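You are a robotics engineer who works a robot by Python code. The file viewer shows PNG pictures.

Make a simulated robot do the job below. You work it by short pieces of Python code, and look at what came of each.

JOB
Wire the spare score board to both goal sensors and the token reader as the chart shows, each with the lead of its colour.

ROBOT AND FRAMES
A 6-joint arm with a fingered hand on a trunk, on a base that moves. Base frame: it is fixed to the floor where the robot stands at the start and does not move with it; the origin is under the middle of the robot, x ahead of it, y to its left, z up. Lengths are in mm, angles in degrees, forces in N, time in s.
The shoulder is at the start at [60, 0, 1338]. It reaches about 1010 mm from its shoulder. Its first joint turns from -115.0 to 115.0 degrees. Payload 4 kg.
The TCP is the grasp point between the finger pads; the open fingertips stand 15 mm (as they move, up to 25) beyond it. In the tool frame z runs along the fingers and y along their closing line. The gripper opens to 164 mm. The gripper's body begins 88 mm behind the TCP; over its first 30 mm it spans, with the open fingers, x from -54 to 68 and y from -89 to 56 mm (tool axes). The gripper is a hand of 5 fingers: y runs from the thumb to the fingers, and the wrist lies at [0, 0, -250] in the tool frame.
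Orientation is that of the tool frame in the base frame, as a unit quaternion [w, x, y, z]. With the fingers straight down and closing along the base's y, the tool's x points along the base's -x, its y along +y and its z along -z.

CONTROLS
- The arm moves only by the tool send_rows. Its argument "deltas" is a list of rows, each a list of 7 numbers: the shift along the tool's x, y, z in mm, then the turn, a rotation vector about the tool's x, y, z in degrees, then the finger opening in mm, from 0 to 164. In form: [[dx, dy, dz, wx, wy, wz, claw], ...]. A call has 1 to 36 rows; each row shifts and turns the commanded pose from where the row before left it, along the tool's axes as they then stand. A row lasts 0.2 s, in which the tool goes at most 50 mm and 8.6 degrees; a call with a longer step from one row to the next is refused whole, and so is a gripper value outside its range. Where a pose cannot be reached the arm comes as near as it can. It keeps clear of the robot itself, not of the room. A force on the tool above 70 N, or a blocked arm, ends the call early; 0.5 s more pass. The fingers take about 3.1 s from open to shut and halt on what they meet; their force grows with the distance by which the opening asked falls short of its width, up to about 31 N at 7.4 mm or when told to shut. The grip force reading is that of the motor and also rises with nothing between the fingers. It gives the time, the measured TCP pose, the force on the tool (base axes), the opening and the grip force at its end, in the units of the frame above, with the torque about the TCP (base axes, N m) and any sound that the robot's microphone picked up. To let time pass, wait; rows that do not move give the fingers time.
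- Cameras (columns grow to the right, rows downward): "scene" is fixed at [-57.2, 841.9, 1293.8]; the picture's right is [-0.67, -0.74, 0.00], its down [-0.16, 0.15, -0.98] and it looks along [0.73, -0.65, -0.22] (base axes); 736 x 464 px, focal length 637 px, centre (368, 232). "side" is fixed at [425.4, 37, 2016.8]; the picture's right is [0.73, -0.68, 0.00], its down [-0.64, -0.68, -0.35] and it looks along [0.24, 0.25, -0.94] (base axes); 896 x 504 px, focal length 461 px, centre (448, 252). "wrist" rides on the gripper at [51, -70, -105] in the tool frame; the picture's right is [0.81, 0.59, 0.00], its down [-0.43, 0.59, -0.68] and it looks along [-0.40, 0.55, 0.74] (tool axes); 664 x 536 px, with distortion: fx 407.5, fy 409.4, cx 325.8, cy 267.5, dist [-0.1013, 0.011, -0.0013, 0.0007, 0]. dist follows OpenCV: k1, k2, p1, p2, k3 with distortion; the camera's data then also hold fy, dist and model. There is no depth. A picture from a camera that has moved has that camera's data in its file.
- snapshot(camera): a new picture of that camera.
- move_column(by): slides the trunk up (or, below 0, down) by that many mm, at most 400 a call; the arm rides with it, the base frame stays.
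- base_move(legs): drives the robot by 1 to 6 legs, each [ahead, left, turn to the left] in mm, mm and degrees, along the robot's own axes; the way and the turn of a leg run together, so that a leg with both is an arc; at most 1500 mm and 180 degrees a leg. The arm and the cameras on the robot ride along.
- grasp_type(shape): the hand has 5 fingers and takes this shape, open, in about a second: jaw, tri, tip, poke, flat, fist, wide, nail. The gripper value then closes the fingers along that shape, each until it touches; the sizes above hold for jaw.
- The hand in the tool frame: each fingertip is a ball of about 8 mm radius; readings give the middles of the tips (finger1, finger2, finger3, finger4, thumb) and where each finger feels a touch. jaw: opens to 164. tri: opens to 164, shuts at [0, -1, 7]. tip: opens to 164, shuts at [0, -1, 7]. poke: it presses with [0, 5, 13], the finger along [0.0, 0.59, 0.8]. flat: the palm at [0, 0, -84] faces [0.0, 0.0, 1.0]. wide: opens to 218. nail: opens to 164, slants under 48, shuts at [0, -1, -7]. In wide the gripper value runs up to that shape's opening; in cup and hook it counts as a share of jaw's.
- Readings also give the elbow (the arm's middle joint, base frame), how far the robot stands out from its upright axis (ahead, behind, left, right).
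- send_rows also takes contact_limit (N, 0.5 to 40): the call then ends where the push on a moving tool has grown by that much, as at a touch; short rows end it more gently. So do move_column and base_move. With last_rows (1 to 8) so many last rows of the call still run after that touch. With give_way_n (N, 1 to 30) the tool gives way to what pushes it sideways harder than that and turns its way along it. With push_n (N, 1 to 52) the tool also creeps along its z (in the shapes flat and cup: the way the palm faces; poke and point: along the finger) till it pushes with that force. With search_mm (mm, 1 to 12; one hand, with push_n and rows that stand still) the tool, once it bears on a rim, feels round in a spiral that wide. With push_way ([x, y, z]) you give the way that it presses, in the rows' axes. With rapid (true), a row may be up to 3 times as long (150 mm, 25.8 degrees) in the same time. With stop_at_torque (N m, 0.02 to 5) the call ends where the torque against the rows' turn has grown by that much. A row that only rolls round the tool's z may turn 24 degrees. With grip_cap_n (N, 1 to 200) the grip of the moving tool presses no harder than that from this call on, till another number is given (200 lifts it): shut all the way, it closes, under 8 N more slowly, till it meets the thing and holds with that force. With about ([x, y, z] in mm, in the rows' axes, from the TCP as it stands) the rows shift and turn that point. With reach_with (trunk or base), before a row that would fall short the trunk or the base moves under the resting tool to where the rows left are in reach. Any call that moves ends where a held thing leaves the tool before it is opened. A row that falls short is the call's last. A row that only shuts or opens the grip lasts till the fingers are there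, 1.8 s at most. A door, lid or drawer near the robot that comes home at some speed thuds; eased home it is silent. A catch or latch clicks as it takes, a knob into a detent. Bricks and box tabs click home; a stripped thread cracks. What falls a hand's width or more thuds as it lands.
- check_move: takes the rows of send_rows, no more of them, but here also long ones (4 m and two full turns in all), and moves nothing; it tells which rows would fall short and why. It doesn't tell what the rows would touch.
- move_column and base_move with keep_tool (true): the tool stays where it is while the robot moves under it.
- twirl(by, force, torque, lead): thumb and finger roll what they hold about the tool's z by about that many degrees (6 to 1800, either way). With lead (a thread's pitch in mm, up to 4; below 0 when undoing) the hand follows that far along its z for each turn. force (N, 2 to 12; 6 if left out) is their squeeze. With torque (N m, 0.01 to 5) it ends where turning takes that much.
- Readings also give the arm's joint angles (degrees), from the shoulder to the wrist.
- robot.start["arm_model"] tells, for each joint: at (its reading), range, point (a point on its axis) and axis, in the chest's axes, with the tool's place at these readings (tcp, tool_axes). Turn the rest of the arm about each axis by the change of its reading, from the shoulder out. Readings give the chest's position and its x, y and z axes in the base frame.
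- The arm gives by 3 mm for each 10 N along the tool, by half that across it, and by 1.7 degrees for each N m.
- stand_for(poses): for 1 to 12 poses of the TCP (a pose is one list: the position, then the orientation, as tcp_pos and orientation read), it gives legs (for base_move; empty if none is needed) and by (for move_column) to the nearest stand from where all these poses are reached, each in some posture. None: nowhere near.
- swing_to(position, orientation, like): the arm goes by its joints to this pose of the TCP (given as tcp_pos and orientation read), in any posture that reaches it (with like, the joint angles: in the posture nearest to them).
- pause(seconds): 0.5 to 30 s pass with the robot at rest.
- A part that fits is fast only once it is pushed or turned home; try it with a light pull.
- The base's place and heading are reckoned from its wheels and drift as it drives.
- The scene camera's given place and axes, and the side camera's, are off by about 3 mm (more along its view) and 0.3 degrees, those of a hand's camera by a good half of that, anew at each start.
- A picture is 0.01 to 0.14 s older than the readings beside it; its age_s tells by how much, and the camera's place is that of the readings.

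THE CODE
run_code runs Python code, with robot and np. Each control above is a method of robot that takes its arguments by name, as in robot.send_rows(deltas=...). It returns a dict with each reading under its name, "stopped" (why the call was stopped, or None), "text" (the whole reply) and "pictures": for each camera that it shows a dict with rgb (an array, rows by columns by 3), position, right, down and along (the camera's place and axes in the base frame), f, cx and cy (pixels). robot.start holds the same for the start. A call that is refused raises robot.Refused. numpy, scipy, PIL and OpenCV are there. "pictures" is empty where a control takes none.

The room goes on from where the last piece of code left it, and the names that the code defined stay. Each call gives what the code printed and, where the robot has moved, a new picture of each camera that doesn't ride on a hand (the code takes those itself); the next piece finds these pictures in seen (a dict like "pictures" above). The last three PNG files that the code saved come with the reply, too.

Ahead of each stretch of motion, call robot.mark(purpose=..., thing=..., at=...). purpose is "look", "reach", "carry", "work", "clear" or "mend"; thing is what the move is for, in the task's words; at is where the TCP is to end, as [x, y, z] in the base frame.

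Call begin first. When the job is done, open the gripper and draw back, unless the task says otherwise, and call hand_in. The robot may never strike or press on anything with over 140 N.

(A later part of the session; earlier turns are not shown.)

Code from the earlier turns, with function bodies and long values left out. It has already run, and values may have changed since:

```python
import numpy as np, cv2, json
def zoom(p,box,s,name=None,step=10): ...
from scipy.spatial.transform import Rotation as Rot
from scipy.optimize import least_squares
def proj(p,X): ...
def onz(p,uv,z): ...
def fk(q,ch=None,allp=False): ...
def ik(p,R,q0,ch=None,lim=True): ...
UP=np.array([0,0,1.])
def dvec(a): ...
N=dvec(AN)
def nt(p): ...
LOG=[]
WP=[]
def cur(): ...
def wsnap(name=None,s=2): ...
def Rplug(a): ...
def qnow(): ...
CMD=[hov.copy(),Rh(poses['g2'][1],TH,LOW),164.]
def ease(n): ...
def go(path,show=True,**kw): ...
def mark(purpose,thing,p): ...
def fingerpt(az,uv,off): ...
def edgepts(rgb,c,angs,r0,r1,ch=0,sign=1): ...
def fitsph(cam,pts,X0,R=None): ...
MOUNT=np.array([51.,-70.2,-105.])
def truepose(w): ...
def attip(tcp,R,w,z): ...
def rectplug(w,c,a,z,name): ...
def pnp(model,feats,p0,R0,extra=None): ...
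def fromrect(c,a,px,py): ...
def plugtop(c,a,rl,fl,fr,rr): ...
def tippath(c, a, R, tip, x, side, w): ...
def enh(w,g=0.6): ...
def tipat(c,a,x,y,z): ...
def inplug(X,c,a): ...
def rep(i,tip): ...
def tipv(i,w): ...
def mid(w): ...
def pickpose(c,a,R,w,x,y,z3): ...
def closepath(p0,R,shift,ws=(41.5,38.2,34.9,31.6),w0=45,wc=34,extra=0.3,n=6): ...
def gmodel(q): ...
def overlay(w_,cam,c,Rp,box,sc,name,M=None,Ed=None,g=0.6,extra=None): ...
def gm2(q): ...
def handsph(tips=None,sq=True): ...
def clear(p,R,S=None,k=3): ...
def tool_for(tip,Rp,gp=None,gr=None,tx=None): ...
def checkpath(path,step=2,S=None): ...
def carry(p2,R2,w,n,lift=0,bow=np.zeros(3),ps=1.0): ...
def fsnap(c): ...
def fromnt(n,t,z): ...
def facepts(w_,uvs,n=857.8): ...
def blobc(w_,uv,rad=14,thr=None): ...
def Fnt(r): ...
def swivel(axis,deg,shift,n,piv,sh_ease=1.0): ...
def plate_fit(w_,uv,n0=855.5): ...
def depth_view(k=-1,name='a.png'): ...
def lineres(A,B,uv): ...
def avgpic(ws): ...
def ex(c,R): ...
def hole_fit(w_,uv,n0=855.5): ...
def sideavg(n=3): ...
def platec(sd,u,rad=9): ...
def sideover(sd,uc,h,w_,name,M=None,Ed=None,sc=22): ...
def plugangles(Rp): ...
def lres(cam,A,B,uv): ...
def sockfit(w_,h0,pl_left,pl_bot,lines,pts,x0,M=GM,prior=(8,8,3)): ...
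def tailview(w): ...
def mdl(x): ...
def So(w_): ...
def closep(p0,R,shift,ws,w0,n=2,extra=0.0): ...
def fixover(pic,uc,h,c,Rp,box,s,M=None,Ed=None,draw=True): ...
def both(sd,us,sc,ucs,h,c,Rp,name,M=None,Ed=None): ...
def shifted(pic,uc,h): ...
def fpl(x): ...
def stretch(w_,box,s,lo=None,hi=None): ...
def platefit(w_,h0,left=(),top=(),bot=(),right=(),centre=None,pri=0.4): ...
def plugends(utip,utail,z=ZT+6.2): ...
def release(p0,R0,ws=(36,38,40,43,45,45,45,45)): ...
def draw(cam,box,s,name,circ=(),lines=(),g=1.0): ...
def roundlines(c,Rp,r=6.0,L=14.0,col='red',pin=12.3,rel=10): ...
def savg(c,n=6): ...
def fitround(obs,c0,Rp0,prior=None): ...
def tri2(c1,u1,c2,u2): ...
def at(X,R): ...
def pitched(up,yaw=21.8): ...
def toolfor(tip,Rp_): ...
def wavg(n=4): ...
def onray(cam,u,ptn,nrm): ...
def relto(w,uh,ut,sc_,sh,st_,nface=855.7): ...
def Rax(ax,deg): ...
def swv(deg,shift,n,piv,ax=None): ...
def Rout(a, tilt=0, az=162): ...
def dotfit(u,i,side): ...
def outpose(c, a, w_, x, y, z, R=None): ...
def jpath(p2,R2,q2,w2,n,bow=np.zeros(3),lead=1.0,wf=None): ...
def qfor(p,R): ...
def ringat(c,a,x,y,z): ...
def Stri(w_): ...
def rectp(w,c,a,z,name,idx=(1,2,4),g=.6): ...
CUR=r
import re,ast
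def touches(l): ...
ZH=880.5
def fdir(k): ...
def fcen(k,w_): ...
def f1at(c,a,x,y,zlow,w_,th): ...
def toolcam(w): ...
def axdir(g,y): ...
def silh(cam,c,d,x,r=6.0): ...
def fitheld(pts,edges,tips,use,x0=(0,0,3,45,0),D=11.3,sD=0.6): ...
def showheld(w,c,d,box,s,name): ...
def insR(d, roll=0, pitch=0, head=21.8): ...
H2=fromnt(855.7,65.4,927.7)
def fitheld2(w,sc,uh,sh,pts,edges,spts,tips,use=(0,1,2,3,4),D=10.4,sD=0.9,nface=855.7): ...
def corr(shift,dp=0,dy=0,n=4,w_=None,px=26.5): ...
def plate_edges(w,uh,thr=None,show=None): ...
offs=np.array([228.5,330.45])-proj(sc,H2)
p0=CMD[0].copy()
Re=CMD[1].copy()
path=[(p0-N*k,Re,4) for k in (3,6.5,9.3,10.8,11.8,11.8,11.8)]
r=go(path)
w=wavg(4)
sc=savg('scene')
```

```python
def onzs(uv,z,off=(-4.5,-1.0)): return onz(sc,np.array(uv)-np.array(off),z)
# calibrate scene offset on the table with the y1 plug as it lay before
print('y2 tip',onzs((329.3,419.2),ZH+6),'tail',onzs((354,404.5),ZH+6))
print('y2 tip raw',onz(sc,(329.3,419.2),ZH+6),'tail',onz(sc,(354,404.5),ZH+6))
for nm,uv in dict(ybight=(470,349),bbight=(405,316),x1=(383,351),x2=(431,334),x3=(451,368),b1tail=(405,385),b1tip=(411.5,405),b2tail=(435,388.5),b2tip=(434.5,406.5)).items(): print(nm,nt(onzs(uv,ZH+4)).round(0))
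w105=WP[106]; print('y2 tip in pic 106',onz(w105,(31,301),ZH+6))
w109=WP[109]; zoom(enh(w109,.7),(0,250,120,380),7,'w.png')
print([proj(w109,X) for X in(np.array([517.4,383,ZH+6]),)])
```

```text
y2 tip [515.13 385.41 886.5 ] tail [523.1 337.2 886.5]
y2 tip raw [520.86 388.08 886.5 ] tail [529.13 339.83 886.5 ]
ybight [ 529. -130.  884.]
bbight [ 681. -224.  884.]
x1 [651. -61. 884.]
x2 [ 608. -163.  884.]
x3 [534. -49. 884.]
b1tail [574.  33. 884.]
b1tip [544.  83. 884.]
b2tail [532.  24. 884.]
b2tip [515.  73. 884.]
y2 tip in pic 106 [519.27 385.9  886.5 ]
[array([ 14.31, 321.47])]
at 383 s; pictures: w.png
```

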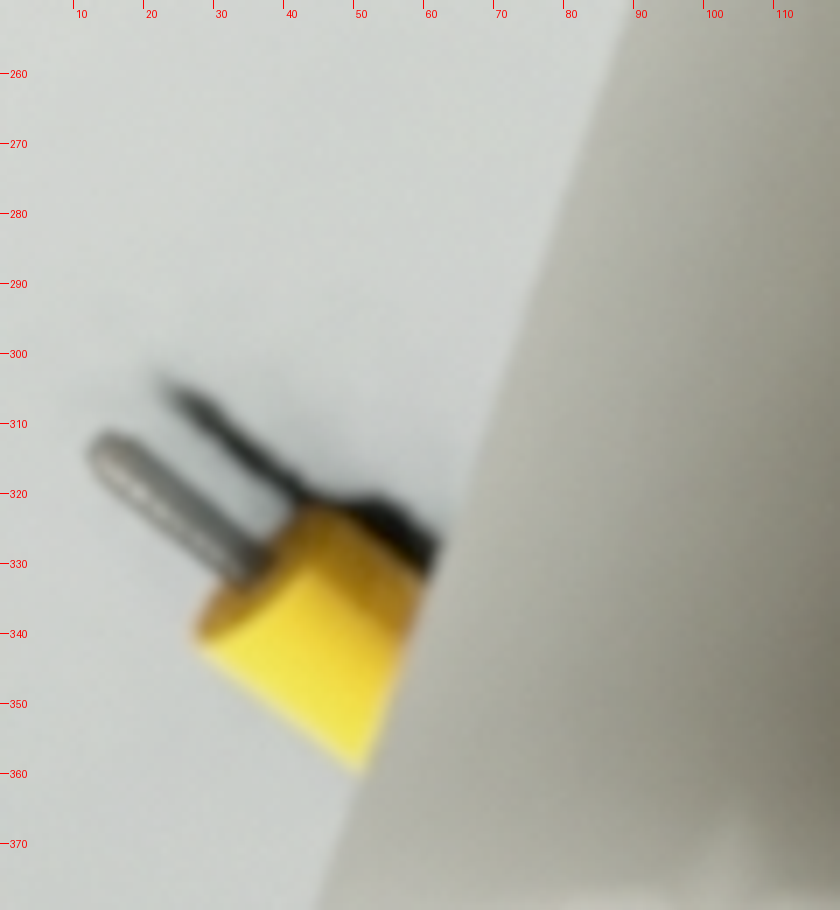

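```python
print(onz(w109,(13,312.3),ZH+6),onz(w109,(36.5,331.5),ZH+6))
y2a=98.5; y2c=np.array([519.6,386.0,ZH+6])-dvec(y2a)*26.5
def release(wo=40):
    p0=CMD[0].copy(); R0=CMD[1].copy()
    return [(p0+N*a+UP*b,R0,c) for a,b,c in[(0.5,0,24),(-5,0.5,32),(-14,5,wo),(-27,16,wo),(-43,33,wo)]]
def jpath_from(start,q0,p2,R2,q2,w2,n,bow=np.zeros(3),lead=1.0,mix=0.35,wf=None):
    ch=np.array(CUR['chest position']); p0,R0,w0=start
    dp0=p0-fk(q0,ch)[0]; dR0=Rot.from_matrix(R0@fk(q0,ch)[1].T).as_rotvec(); out=[]; q=q0.copy()
    for k in range(1,n+1):
        s=k/n; e=mix*s+(1-mix)*(3*s*s-2*s**3)
        p=p0+(p2-p0)*e+bow*np.sin(np.pi*s**lead); qw=q0[3:]+(q2[3:]-q0[3:])*e
        sol=least_squares(lambda x:fk(np.r_[x,qw],ch)[0]+dp0*(1-e)-p,q[:3]); q=np.r_[sol.x,qw]
        out.append((p,Rot.from_rotvec(dR0*(1-e)).as_matrix()@fk(q,ch)[1],w0+(w2-w0)*(min(1,s*1.5) if wf is None else wf(s))))
    out[-1]=(p2,R2,w2); return out
ch=np.array([93,3,1336.7])
pt_,Rt_=truepose(w); print(CMD[0],pt_,cur()[0])
CMD[0]=(pt_+cur()[0])/2-N*1.9
rel=release(); q0,e=ik(rel[-1][0],rel[-1][1],qnow(),ch)
p2,R2,w2=f1at(y2c,y2a,25,0,15,32,4.5); q2=qfor(p2,R2); print(q0,q2,nt(p2))
path=rel+jpath_from(rel[-1],q0,p2,R2,q2,32,17,bow=UP*42,lead=0.9,mix=0.6)
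checkpath(path,2,So(36))
```

```text
[520.94 387.8  886.5 ] [523.08 374.78 886.5 ]
[753.31 371.55 932.6 ] [755.38 371.83 931.15] [755.2 371.7 932.7]
[-36.92  62.12 106.95  16.27 -52.55 112.14] [-42.01  54.1  102.38  10.35  21.35  41.93] [619.75 139.89 909.07]
max step 23.3 7.1
0 [838.  65. 932.] [-36.  70.  95.  16. -48. 111.] 0.0 [(-5.6, 'tip0', 'score'), (0.1, 'dj0', 'score')]
2 [823.  65. 937.] [-36.  68.  98.  16. -50. 111.] 0.0 [(8.9, 'tip0', 'score'), (14.6, 'dj0', 'score')]
4 [794.  65. 965.] [-37.  62. 107.  16. -52. 112.] 0.0 [(37.9, 'tip0', 'score'), (43.6, 'dj0', 'score')]
6 [779.  71. 979.] [-37.  57. 110.  16. -46. 106.] 0.0 [(51.1, 'tip0', 'score'), (54.9, 'dj0', 'score')]
8 [760.  80. 986.] [-38.  52. 113.  15. -38.  98.] 0.0 [(68.9, 'tip0', 'score'), (70.3, 'dj0', 'score')]
10 [737.  89. 986.] [-38.  49. 115.  14. -28.  89.] 0.0 [(77.3, 'dj3', 'table'), (77.5, 'tip3', 'table')]
12 [713. 100. 981.] [-39.  46. 115.  13. -18.  80.] 0.0 [(73.4, 'tip3', 'table'), (75.7, 'dj3', 'table')]
14 [689. 110. 970.] [-39.  46. 114.  13.  -8.  70.] 0.0 [(64.9, 'tip3', 'table'), (70.2, 'dj3', 'table')]
16 [665. 120. 955.] [-40.  47. 112.  12.   2.  60.] 0.0 [(52.7, 'tip3', 'table'), (58.5, 'tip2', 'table')]
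18 [644. 129. 937.] [-41.  49. 108.  11.  11.  52.] 0.0 [(37.8, 'tip3', 'table'), (41.5, 'tip2', 'table')]
20 [627. 137. 918.] [-42.  52. 104.  11.  18.  45.] 0.0 [(21.6, 'tip3', 'table'), (22.7, 'tip2', 'table')]
21 [620. 140. 909.] [-42.  54. 102.  10.  21.  42.] 0.0 [(13.4, 'tip2', 'table'), (13.4, 'tip3', 'table')]
every row is in reach
fingertips at the last pose, as now bent (base frame): [[522.0, 371.0, 909.0], [533.0, 365.0, 908.0], [533.0, 353.0, 907.0], [518.0, 349.0, 907.0], [513.0, 362.0, 908.0]]
at 383 s; pictures: scene, side
```

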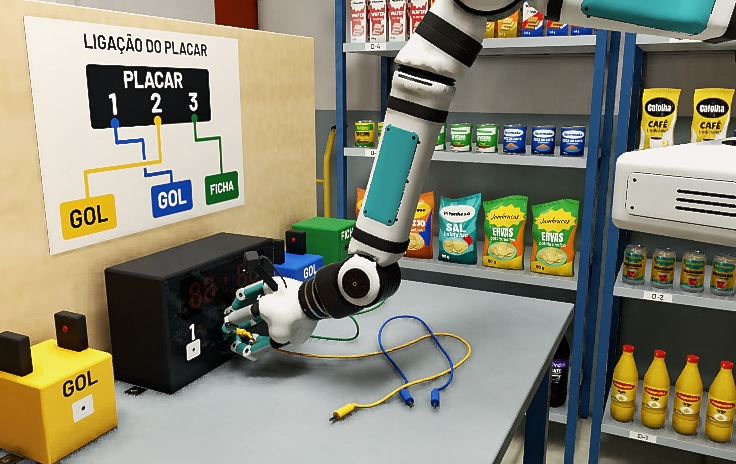

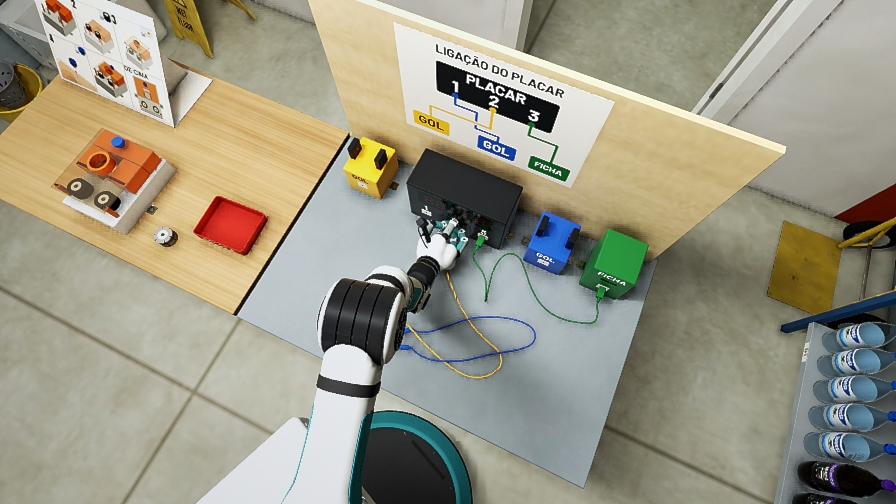

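```python
y2c=np.array([520.3,387.0,ZH+6])-dvec(y2a)*26.5
p2,R2,w2=f1at(y2c,y2a,25,0,15,32,4.5); q2=qfor(p2,R2)
mark('clear','yellow lead plug in socket 2',rel[-1][0])
r=go(rel)
if r['stopped'] is None and np.linalg.norm(r['ft_force'])<2.5:
    path=jpath_from(rel[-1],qnow(),p2,R2,q2,32,17,bow=UP*35,lead=0.9,mix=0.45)
    mark('reach','second yellow lead plug',p2)
    r=go(path)
    w=wsnap(); w=wavg(4); rectp(w,y2c,y2a,ZH+6,'r.png',idx=(0,1,2,3,4))
sc=savg('scene'); zoom(enh(sc,.8),(200,290,320,380),8,'sc.png',10)
```

```text
t 385.9 tcp [712.6, 356.2, 967.6] nt [793.92  66.09 967.6 ] F [0.3, 0.3, -0.3] M [0.0, 0.02, -0.03] w 40.4 gf 0.0 stop None
  q [-36.8, 61.7, 0.0, 107.1, 16.0, -52.4, 112.3] chest [90.6, 4.7, 1337.9]
  err [-1.    1.11  2.68] [0. 0. 0.] tips [[26.4, -8.6, 5.6], [16.4, 22.7, 6.0], [-16.4, 22.4, 6.8], [-26.5, -8.0, 6.9], [-0.3, -27.8, 6.1]]
  >> joints allow a turn about the tool's z of: [60.0, -280.0]
t 390.4 tcp [524.0, 359.8, 909.9] nt [620.14 139.47 909.9 ] F [0.0, -0.7, 0.2] M [0.0, -0.03, 0.03] w 32.1 gf 0.1 stop None
  q [-41.8, 53.7, 0.0, 102.6, 11.1, 21.4, 41.1] chest [90.5, 4.9, 1337.9]
  err [-0.18 -1.25  0.83] [ 0.24 -0.    0.08] tips [[23.1, -7.5, 7.4], [14.3, 19.6, 7.1], [-14.6, 19.3, 6.4], [-21.1, -8.4, 6.7], [-0.1, -23.4, 6.0]]
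  >> joints allow a turn about the tool's z of: [130.0, -210.0]
wrist pic 120
tip 1 [24.98 -0.9  25.34]
tip 2 [  8.31 -23.97  24.23]
tip 3 [-19.06 -14.79  22.65]
tip 4 [-16.71  13.56  22.56]
tip 5 [ 7.75 21.37 25.31]
at 390 s; pictures: scene, side, r.png, sc.png
```

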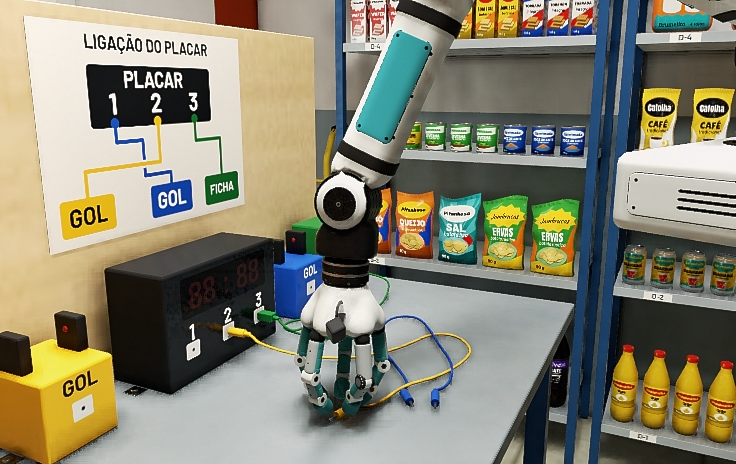

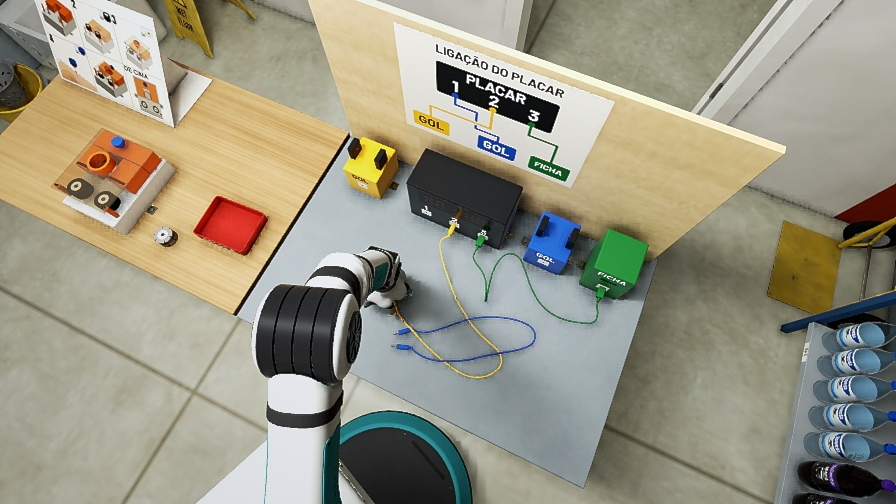

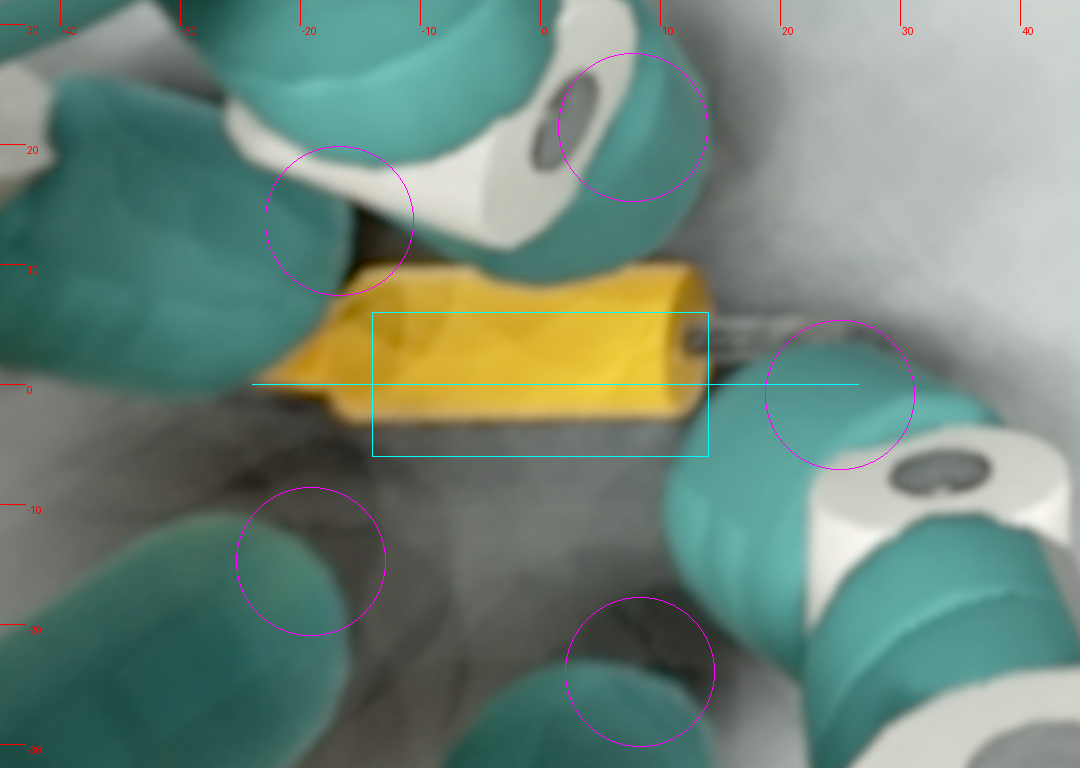

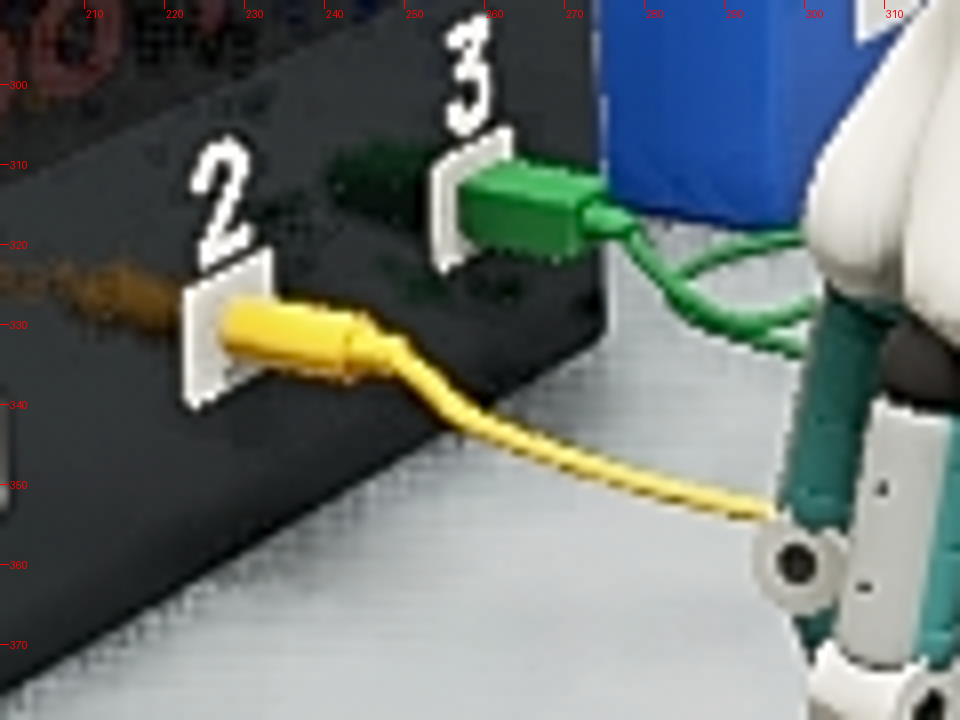

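```python
f_=dvec(y2a); l_=dvec(y2a+90)
y2c=y2c+f_*(-1.5)+l_*3.65; y2a+=0.7
pc=CMD[0].copy(); Rc0=CMD[1].copy(); dxy=f_*(-1.7)+l_*3.9
zs=[1.5,4,6.3,8.2,9.6,10.7,11.6,12.4,13.1]
path=[(pc+dxy*min(1,(i+1)/2.5)-UP*z,Rax(UP,min(1,(i+1)/2.5)*1.5)@Rc0,32) for i,z in enumerate(zs)]
mark('reach','second yellow lead plug',path[-1][0])
r=go(path,contact_limit=1.6)
w=wsnap(); w=wavg(4)
rectp(w,y2c,y2a,ZH+10,'r.png',idx=(0,1,2,3,4))
sc=savg('scene'); zoom(enh(sc,.8),(300,375,380,430),12,'sc.png',5)
```

```text
t 393.1 tcp [520.4, 359.6, 898.3] nt [616.73 140.62 898.3 ] F [0.2, 0.1, 0.0] M [0.04, 0.02, -0.01] w 32.0 gf 0.1 stop stopped in row 9: the force on the tool changed by as much as was asked; the commanded pose now lies on the row's line, as far along as the tool got
  q [-41.8, 55.2, 0.0, 102.3, 11.8, 20.4, 39.0] chest [90.4, 4.9, 1337.9]
  err [-0.17  0.81  2.33] [ 0.1   0.12 -0.03] tips [[21.7, -7.1, 6.4], [14.3, 19.6, 7.1], [-14.6, 19.3, 6.4], [-21.1, -8.4, 6.7], [-0.1, -23.4, 6.0]]
  >> joints allow a turn about the tool's z of: [130.0, -210.0]
  >> stopped in row 9: the force on the tool changed by as much as was asked; the commanded pose now lies on the row's line, as far along as the tool got
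wrist pic 121
tip 1 [22.6  -0.65 14.17]
tip 2 [  7.72 -23.95  12.16]
tip 3 [-19.76 -15.09  10.66]
tip 4 [-17.74  13.29  10.64]
tip 5 [ 6.63 21.39 13.36]
at 393 s; pictures: scene, side, r.png, sc.png
```

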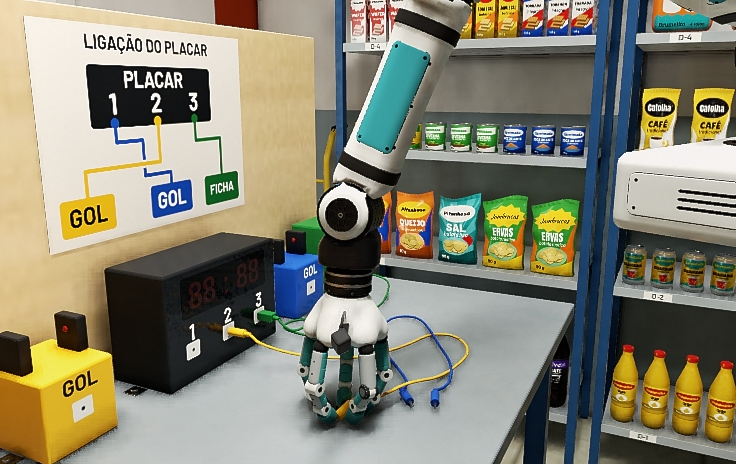

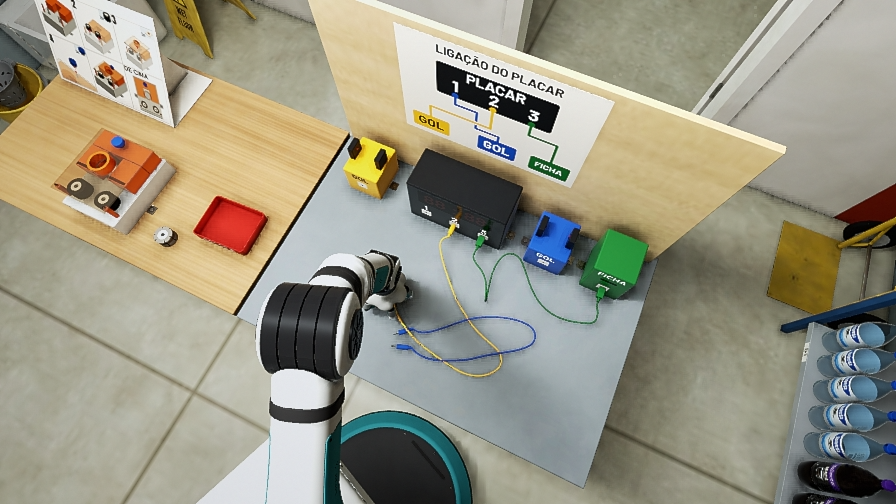

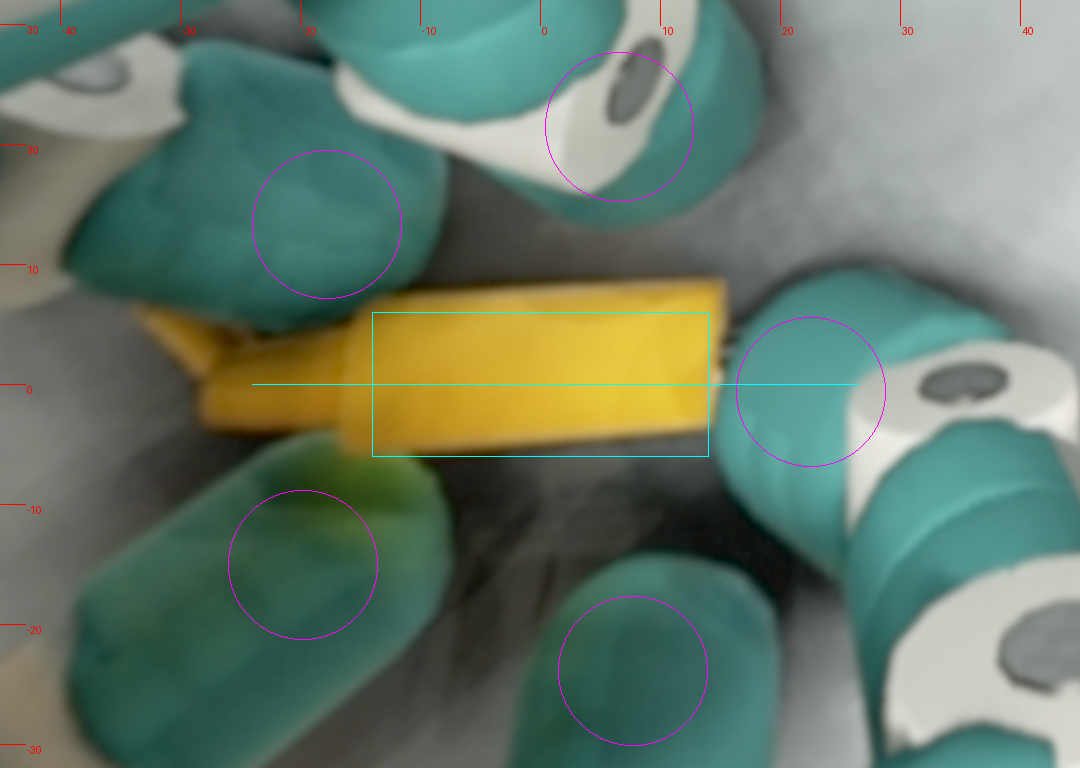

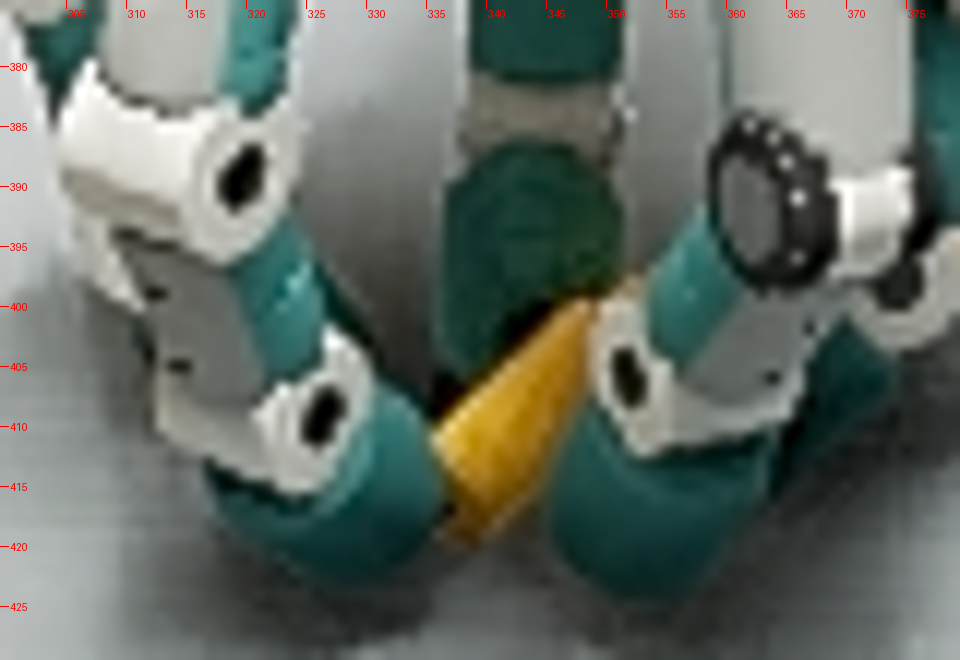

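```python
p0=CMD[0].copy(); R0=CMD[1].copy(); X0=p0+R0@fcen(0,32); f_=dvec(y2a); l_=dvec(y2a+90)
path=[]
for w_,s,dz in [(29,0.6,0),(25.5,1,0),(22,1,0),(18,1,0.3),(8,1,0.8),(8,1,1.5)]:
    R=Rax(UP,-2.5*s)@R0
    path.append((X0-R@fcen(0,32)+l_*0.9*s+f_*0.6*s+UP*dz,R,w_))
mark('reach','second yellow lead plug',path[-1][0])
r=go(path,grip_cap_n=8)
w=wsnap(); w=wavg(4); zoom(enh(w,.6),(250,140,400,330),5,'w.png')
sc=savg('scene'); zoom(enh(sc,.8),(300,375,380,430),12,'sc.png',5)
```

```text
t 395.4 tcp [517.9, 359.5, 899.8] nt [614.37 141.46 899.8 ] F [0.0, -0.1, 0.3] M [0.06, 0.0, 0.0] w 28.7 gf 5.5 stop None
  q [-42.1, 54.9, 0.0, 102.6, 11.6, 20.3, 41.6] chest [90.4, 4.9, 1337.9]
  err [-0.45 -0.38  0.  ] [0.   0.25 0.39] tips [[16.2, -6.0, 2.9], [7.2, 9.7, 2.1], [-8.3, 11.5, 3.4], [-13.4, -6.5, 3.5], [-0.2, -16.5, 3.0]]
  >> touch: [[11.0, -3.9, 5.6], [2.1, 5.9, 2.9], [-6.2, 6.6, 0.2], [-9.6, -2.6, -0.5], -]
  >> joints allow a turn about the tool's z of: [130.0, -210.0]
wrist pic 122
at 396 s; pictures: scene, side, w.png, sc.png
```

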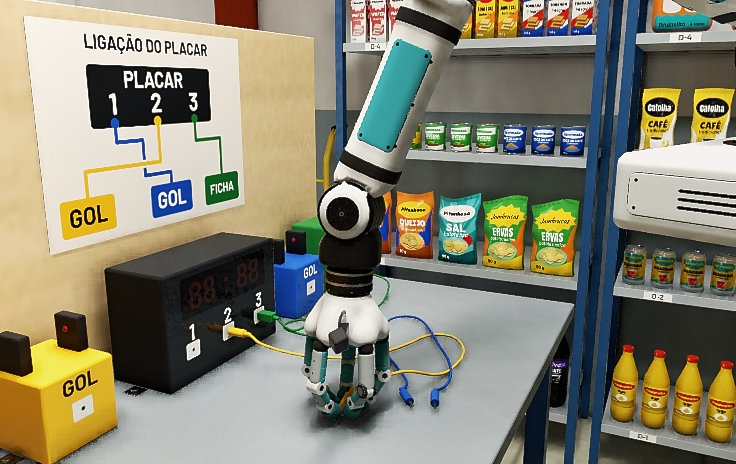

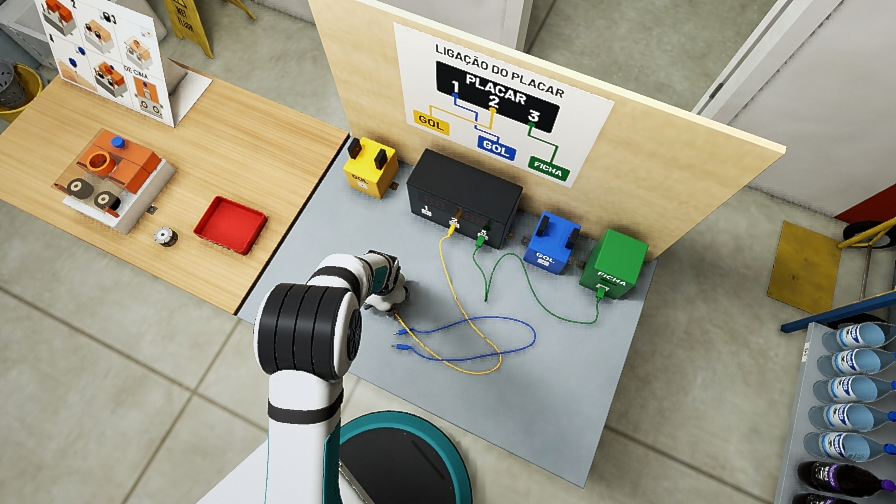

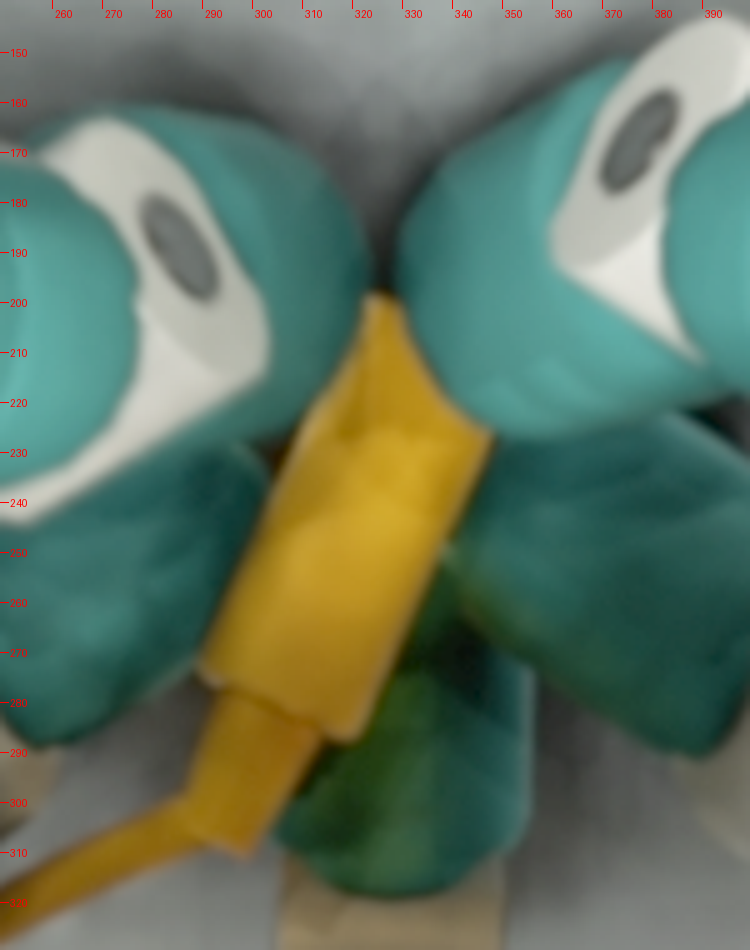

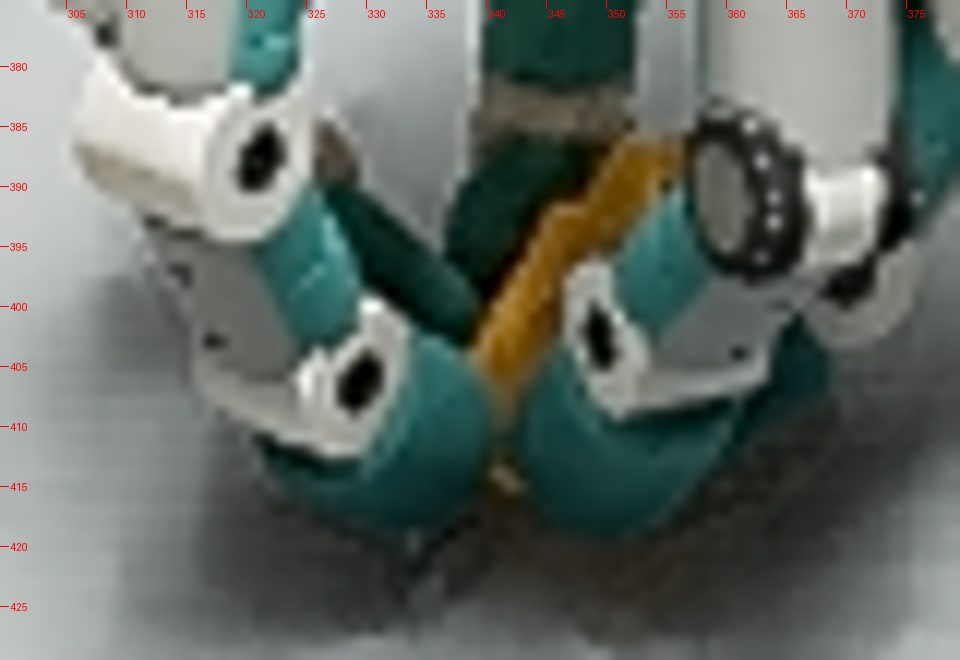

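```python
TC=toolcam(w)
hc,hd=fitheld([(-14,(305,280.5),1),(-24,(293,305),1.5)],[(290,270),(312,221),(323.5,280),(347,229)],CUR['fingertips'],[1,2,3],x0=(0,0,3,50,0))
p0=CMD[0].copy(); R0=CMD[1].copy()
path=[(p0+UP*z,R0,4) for z in (1.5,4,7,10,12,12,12)]
mark('carry','second yellow lead plug',path[-1][0])
r=go(path,grip_cap_n=18)
w=wsnap(); w=wavg(4); zoom(enh(w,.6),(250,140,400,330),5,'w.png')
sc=savg('scene'); zoom(enh(sc,.8),(300,365,380,430),12,'sc.png',5)
```

```text
c [-1.57 -0.11  2.83] gamma,yaw [51.21 -2.91] sd [ 0.63  0.81  1.24 10.18  4.07] res [-0.3 -0.9 -0.3  1.   0.5 -0.2 -0.7 -0.3  2.5 -0.7  1. ]
tips along plug [14.6, 3.1, -7.9, -6.3, 5.8] pin tip [17.64 -7.76 19.41]
t 397.6 tcp [518.2, 358.9, 912.1] nt [614.43 140.79 912.1 ] F [-0.3, 0.2, -0.3] M [-0.01, 0.0, -0.01] w 22.5 gf 12.6 stop None
  q [-42.1, 53.2, 0.0, 103.4, 11.0, 21.3, 42.2] chest [90.4, 4.9, 1337.9]
  err [-0.15 -0.98  0.3 ] [0.   0.25 0.39] tips [[12.5, -4.3, 2.3], [6.9, 8.4, 1.9], [-5.7, 8.6, 1.9], [-10.5, -3.5, 3.4], [0.3, -13.0, 3.4]]
  >> mean force: [0.76, 0.27, 0.04]
  >> touch: [[7.6, -3.3, 4.1], [2.9, 5.1, 3.2], [-3.4, 4.7, 1.7], [-6.6, -2.8, 1.2], [-0.6, -8.2, 4.2]]
  >> joints allow a turn about the tool's z of: [130.0, -210.0]
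wrist pic 123
at 398 s; pictures: scene, side, w.png, sc.png
```

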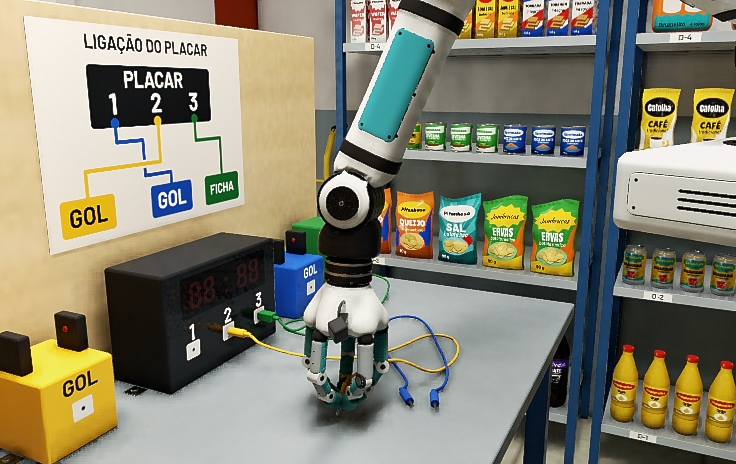

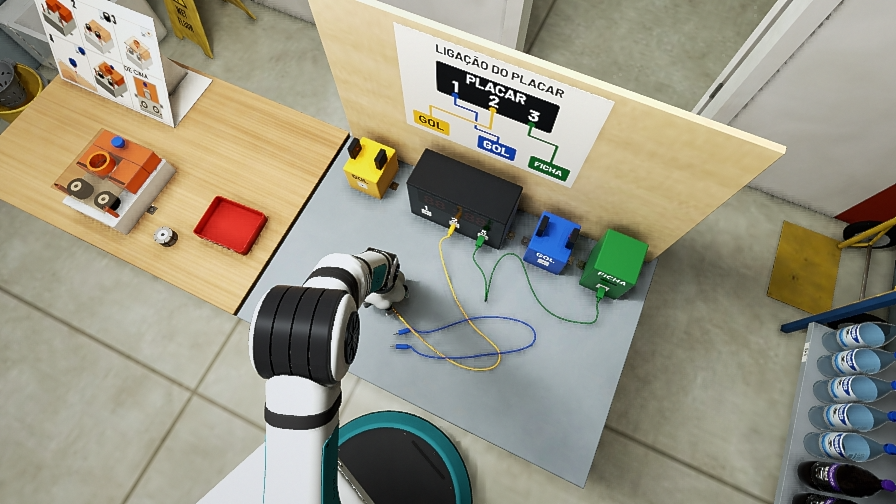

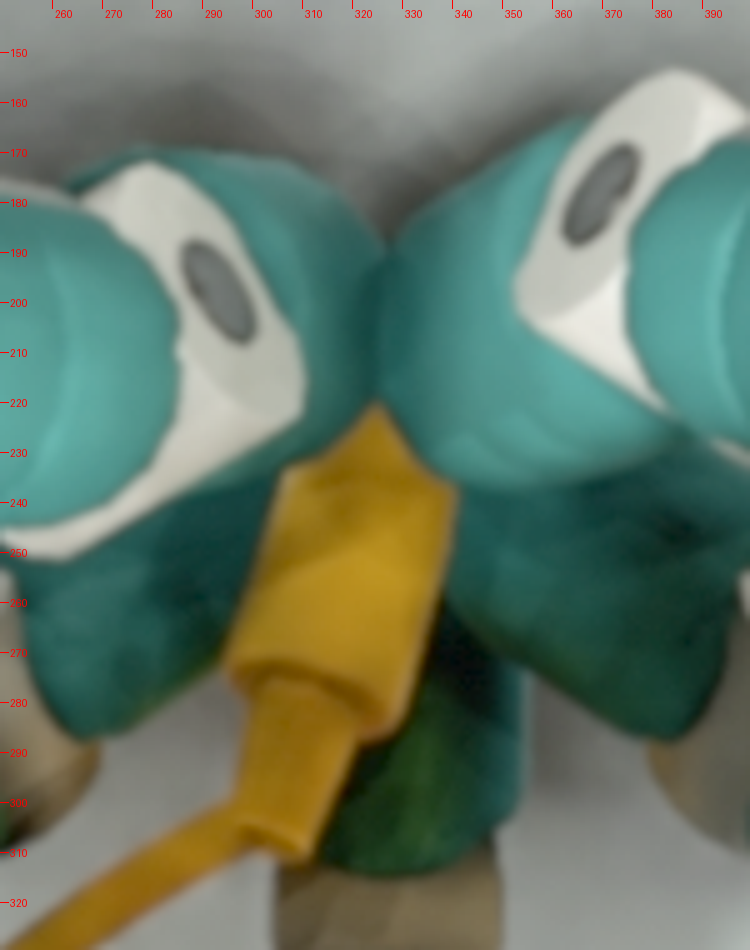

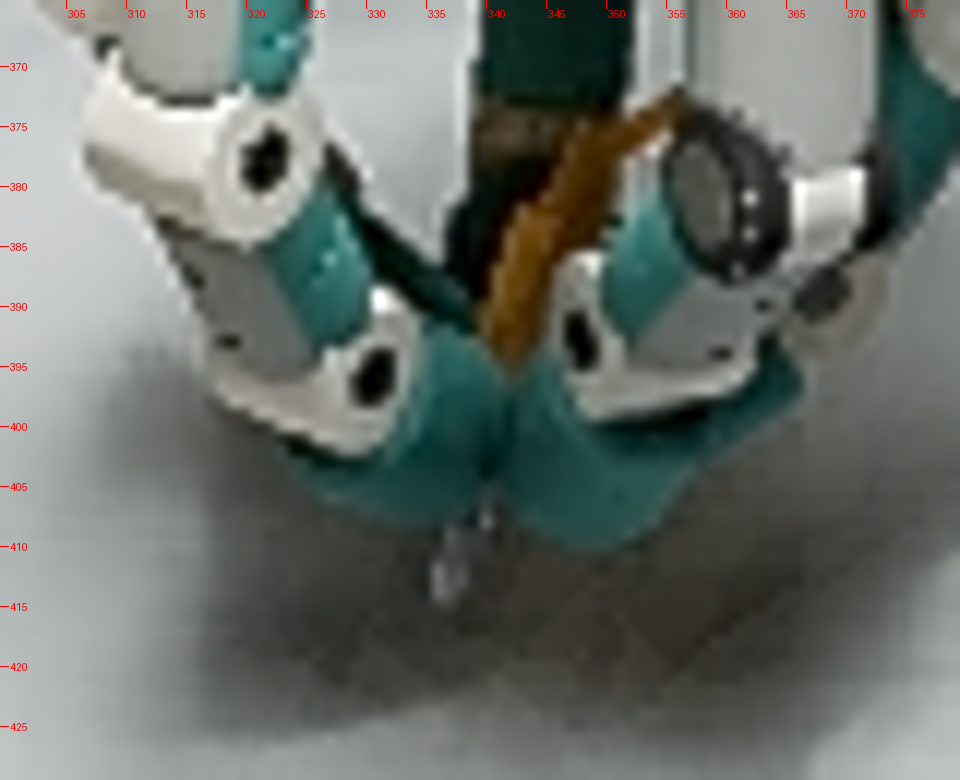

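```python
TC=toolcam(w); pt_,Rt_=truepose(w)
hc,hd=fitheld([(-14,(312,279),1),(-24,(304,305),1.5)],[(295,270),(305.5,236),(330.5,279),(340.5,240)],CUR['fingertips'],[0,1,2,3,4],x0=(0,0,3,30,0),D=10.6,sD=0.9)
showheld(w,hc,hd,(250,140,400,330),5,'w.png')
print([proj(sc,pt_+Rt_@(hc+hd*x)) for x in(-24,-14,14,26.5)])
print([proj(sc,pt_+Rt_@np.array(t)) for t in CUR['fingertips']])
HY=fromnt(855.7,336.2,928.6)
ch=np.array(CUR['chest position'])
for roll in(-15,0,15,30):
    R=insR(axdir(27,-2.5),roll); p=HY-R@(hc+hd*14)
    q,e=ik(p,R,np.array([-55,75,80,45,-50,80.]),ch)
    print(roll,nt(p),q.round(0),round(e,1),clear(p,R,So(9),4),'cam',nt(p+R@MOUNT).round(0))
print(proj(sc,HY)); zoom(enh(sc,.9),(55,385,115,435),14,'sc.png',5)
```

```text
c [-0.17 -1.49  1.84] gamma,yaw [30.63 -3.49] sd [0.37 0.36 0.64 5.23 2.52] res [-0.1 -1.1 -0.2  1.4  0.1  0.6 -0.4 -1.   0.5  1.7 -0.1 -0.4  0.3]
tips along plug [6.9, 1.2, -4.7, -3.0, 4.0] pin tip [12.15 -7.18 24.6 ]
[array([354.47, 377.35]), array([351.91, 384.86]), array([344.64, 406.17]), array([341.35, 415.83])]
[array([340.74, 398.39]), array([339.7 , 393.62]), array([348.08, 391.87]), array([355.96, 395.78]), array([352.48, 400.08])]
-15 [839.89 334.54 928.58] [-63.  84.  58.  73. -45.  56.] 0.0 [(-1.5, 'tip0', 'yellow'), (1.9, 'tip4', 'yellow'), (2.9, 'tip1', 'yellow'), (4.1, 'dj0', 'yellow')] cam [ 780.  407. 1028.]
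0 [839.89 334.6  928.15] [-61.  81.  65.  60. -40.  80.] 0.0 [(-1.5, 'tip0', 'yellow'), (1.9, 'tip4', 'yellow'), (2.9, 'tip1', 'yellow'), (4.1, 'dj0', 'yellow')] cam [ 780.  379. 1043.]
15 [839.89 334.77 927.75] [-59.  80.  69.  45. -39. 106.] 0.0 [(-1.5, 'tip0', 'yellow'), (1.9, 'tip4', 'yellow'), (2.9, 'tip1', 'yellow'), (4.1, 'dj0', 'yellow')] cam [ 780.  348. 1050.]
30 [839.89 335.04 927.41] [-56.  80.  72.  29. -41. 132.] 0.0 [(-1.5, 'tip0', 'yellow'), (1.9, 'tip4', 'yellow'), (2.9, 'tip1', 'yellow'), (4.1, 'dj0', 'yellow')] cam [ 780.  316. 1049.]
[ 87.56 408.37]
at 398 s; pictures: w.png, sc.png
```

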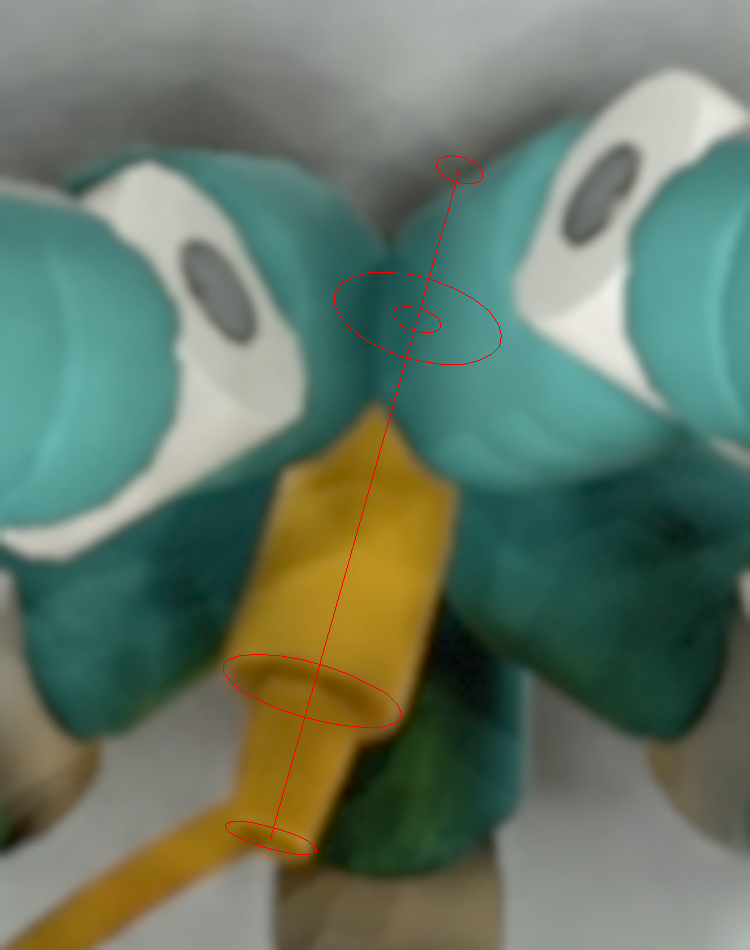

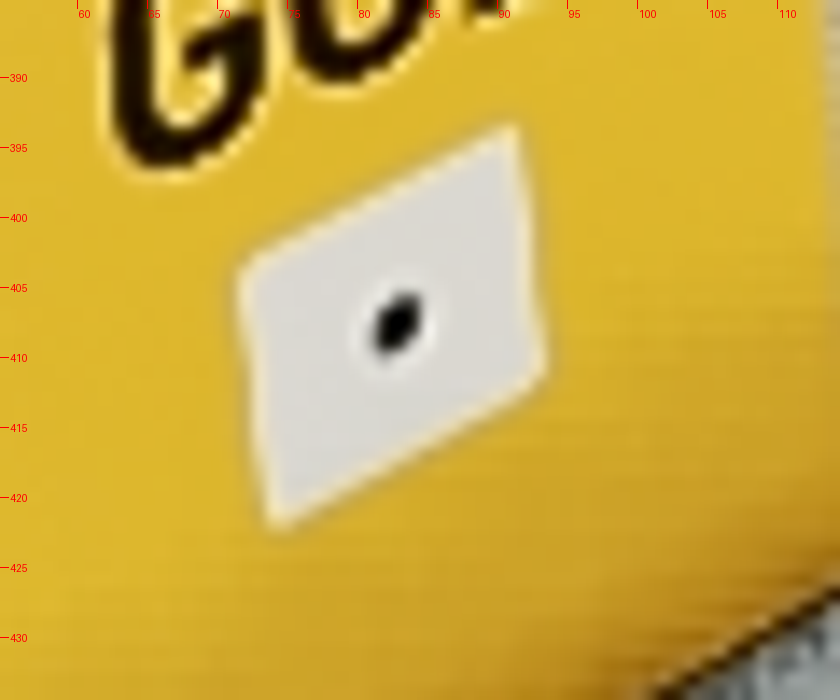

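```python
CMD[0]=(pt_+cur()[0])/2
hc=np.array([-0.6,-1.2,1.9]); hd=axdir(27.5,-2.8)
R2=insR(hd,8); p2=HY-N*13-R2@(hc+hd*26.5)
q2,e=ik(p2,R2,np.array([-60,80,68,50,-40,95.]),ch); print(q2,e)
path=jpath_from(CMD,qnow(),p2,R2,q2,4,22,bow=UP*32,lead=0.85,mix=0.3)
checkpath(path,2,So(9))
```

```text
[-61.05  77.34  73.34  51.3  -40.85  97.57] 4.536035585411744e-13
max step 17.1 5.9
0 [619. 144. 920.] [-42.  52. 104.  12.  20.  43.] 0.0 [(24.5, 'tip3', 'table'), (24.7, 'tip2', 'table')]
2 [630. 155. 931.] [-43.  51. 106.  14.  16.  47.] 0.0 [(35.0, 'tip3', 'table'), (35.9, 'tip2', 'table')]
4 [647. 172. 940.] [-44.  50. 106.  17.  11.  51.] 0.0 [(43.0, 'tip3', 'table'), (44.5, 'tip2', 'table')]
6 [667. 192. 946.] [-46.  50. 106.  22.   5.  57.] 0.0 [(48.5, 'tip3', 'table'), (50.6, 'tip2', 'table')]
8 [691. 214. 950.] [-48.  51. 105.  26.  -2.  64.] 0.0 [(51.8, 'tip3', 'table'), (54.1, 'tip2', 'table')]
10 [715. 238. 952.] [-50.  54. 102.  31. -10.  70.] 0.0 [(52.9, 'tip3', 'table'), (55.0, 'tip2', 'table')]
12 [739. 261. 952.] [-53.  57.  98.  36. -17.  77.] 0.0 [(52.2, 'tip3', 'table'), (53.7, 'tip2', 'table')]
14 [762. 284. 949.] [-56.  62.  93.  41. -25.  83.] 0.0 [(49.8, 'tip3', 'table'), (49.9, 'dj3', 'table')]
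16 [783. 304. 945.] [-58.  66.  87.  45. -31.  89.] 0.0 [(43.1, 'dj2', 'table'), (44.2, 'mj2', 'table')]
18 [799. 320. 940.] [-60.  71.  81.  48. -36.  93.] 0.0 [(31.4, 'mj2', 'table'), (34.4, 'dj2', 'table')]
20 [811. 331. 933.] [-61.  76.  75.  51. -40.  97.] 0.0 [(19.6, 'mj2', 'table'), (25.6, 'dj2', 'table')]
21 [815. 335. 929.] [-61.  77.  73.  51. -41.  98.] 0.0 [(14.4, 'mj2', 'table'), (21.4, 'dj2', 'table')]
every row is in reach
fingertips at the last pose, as now bent (base frame): [[639.0, 614.0, 940.0], [638.0, 606.0, 930.0], [630.0, 609.0, 920.0], [626.0, 622.0, 922.0], [632.0, 627.0, 934.0]]
at 398 s; pictures: scene, side
```

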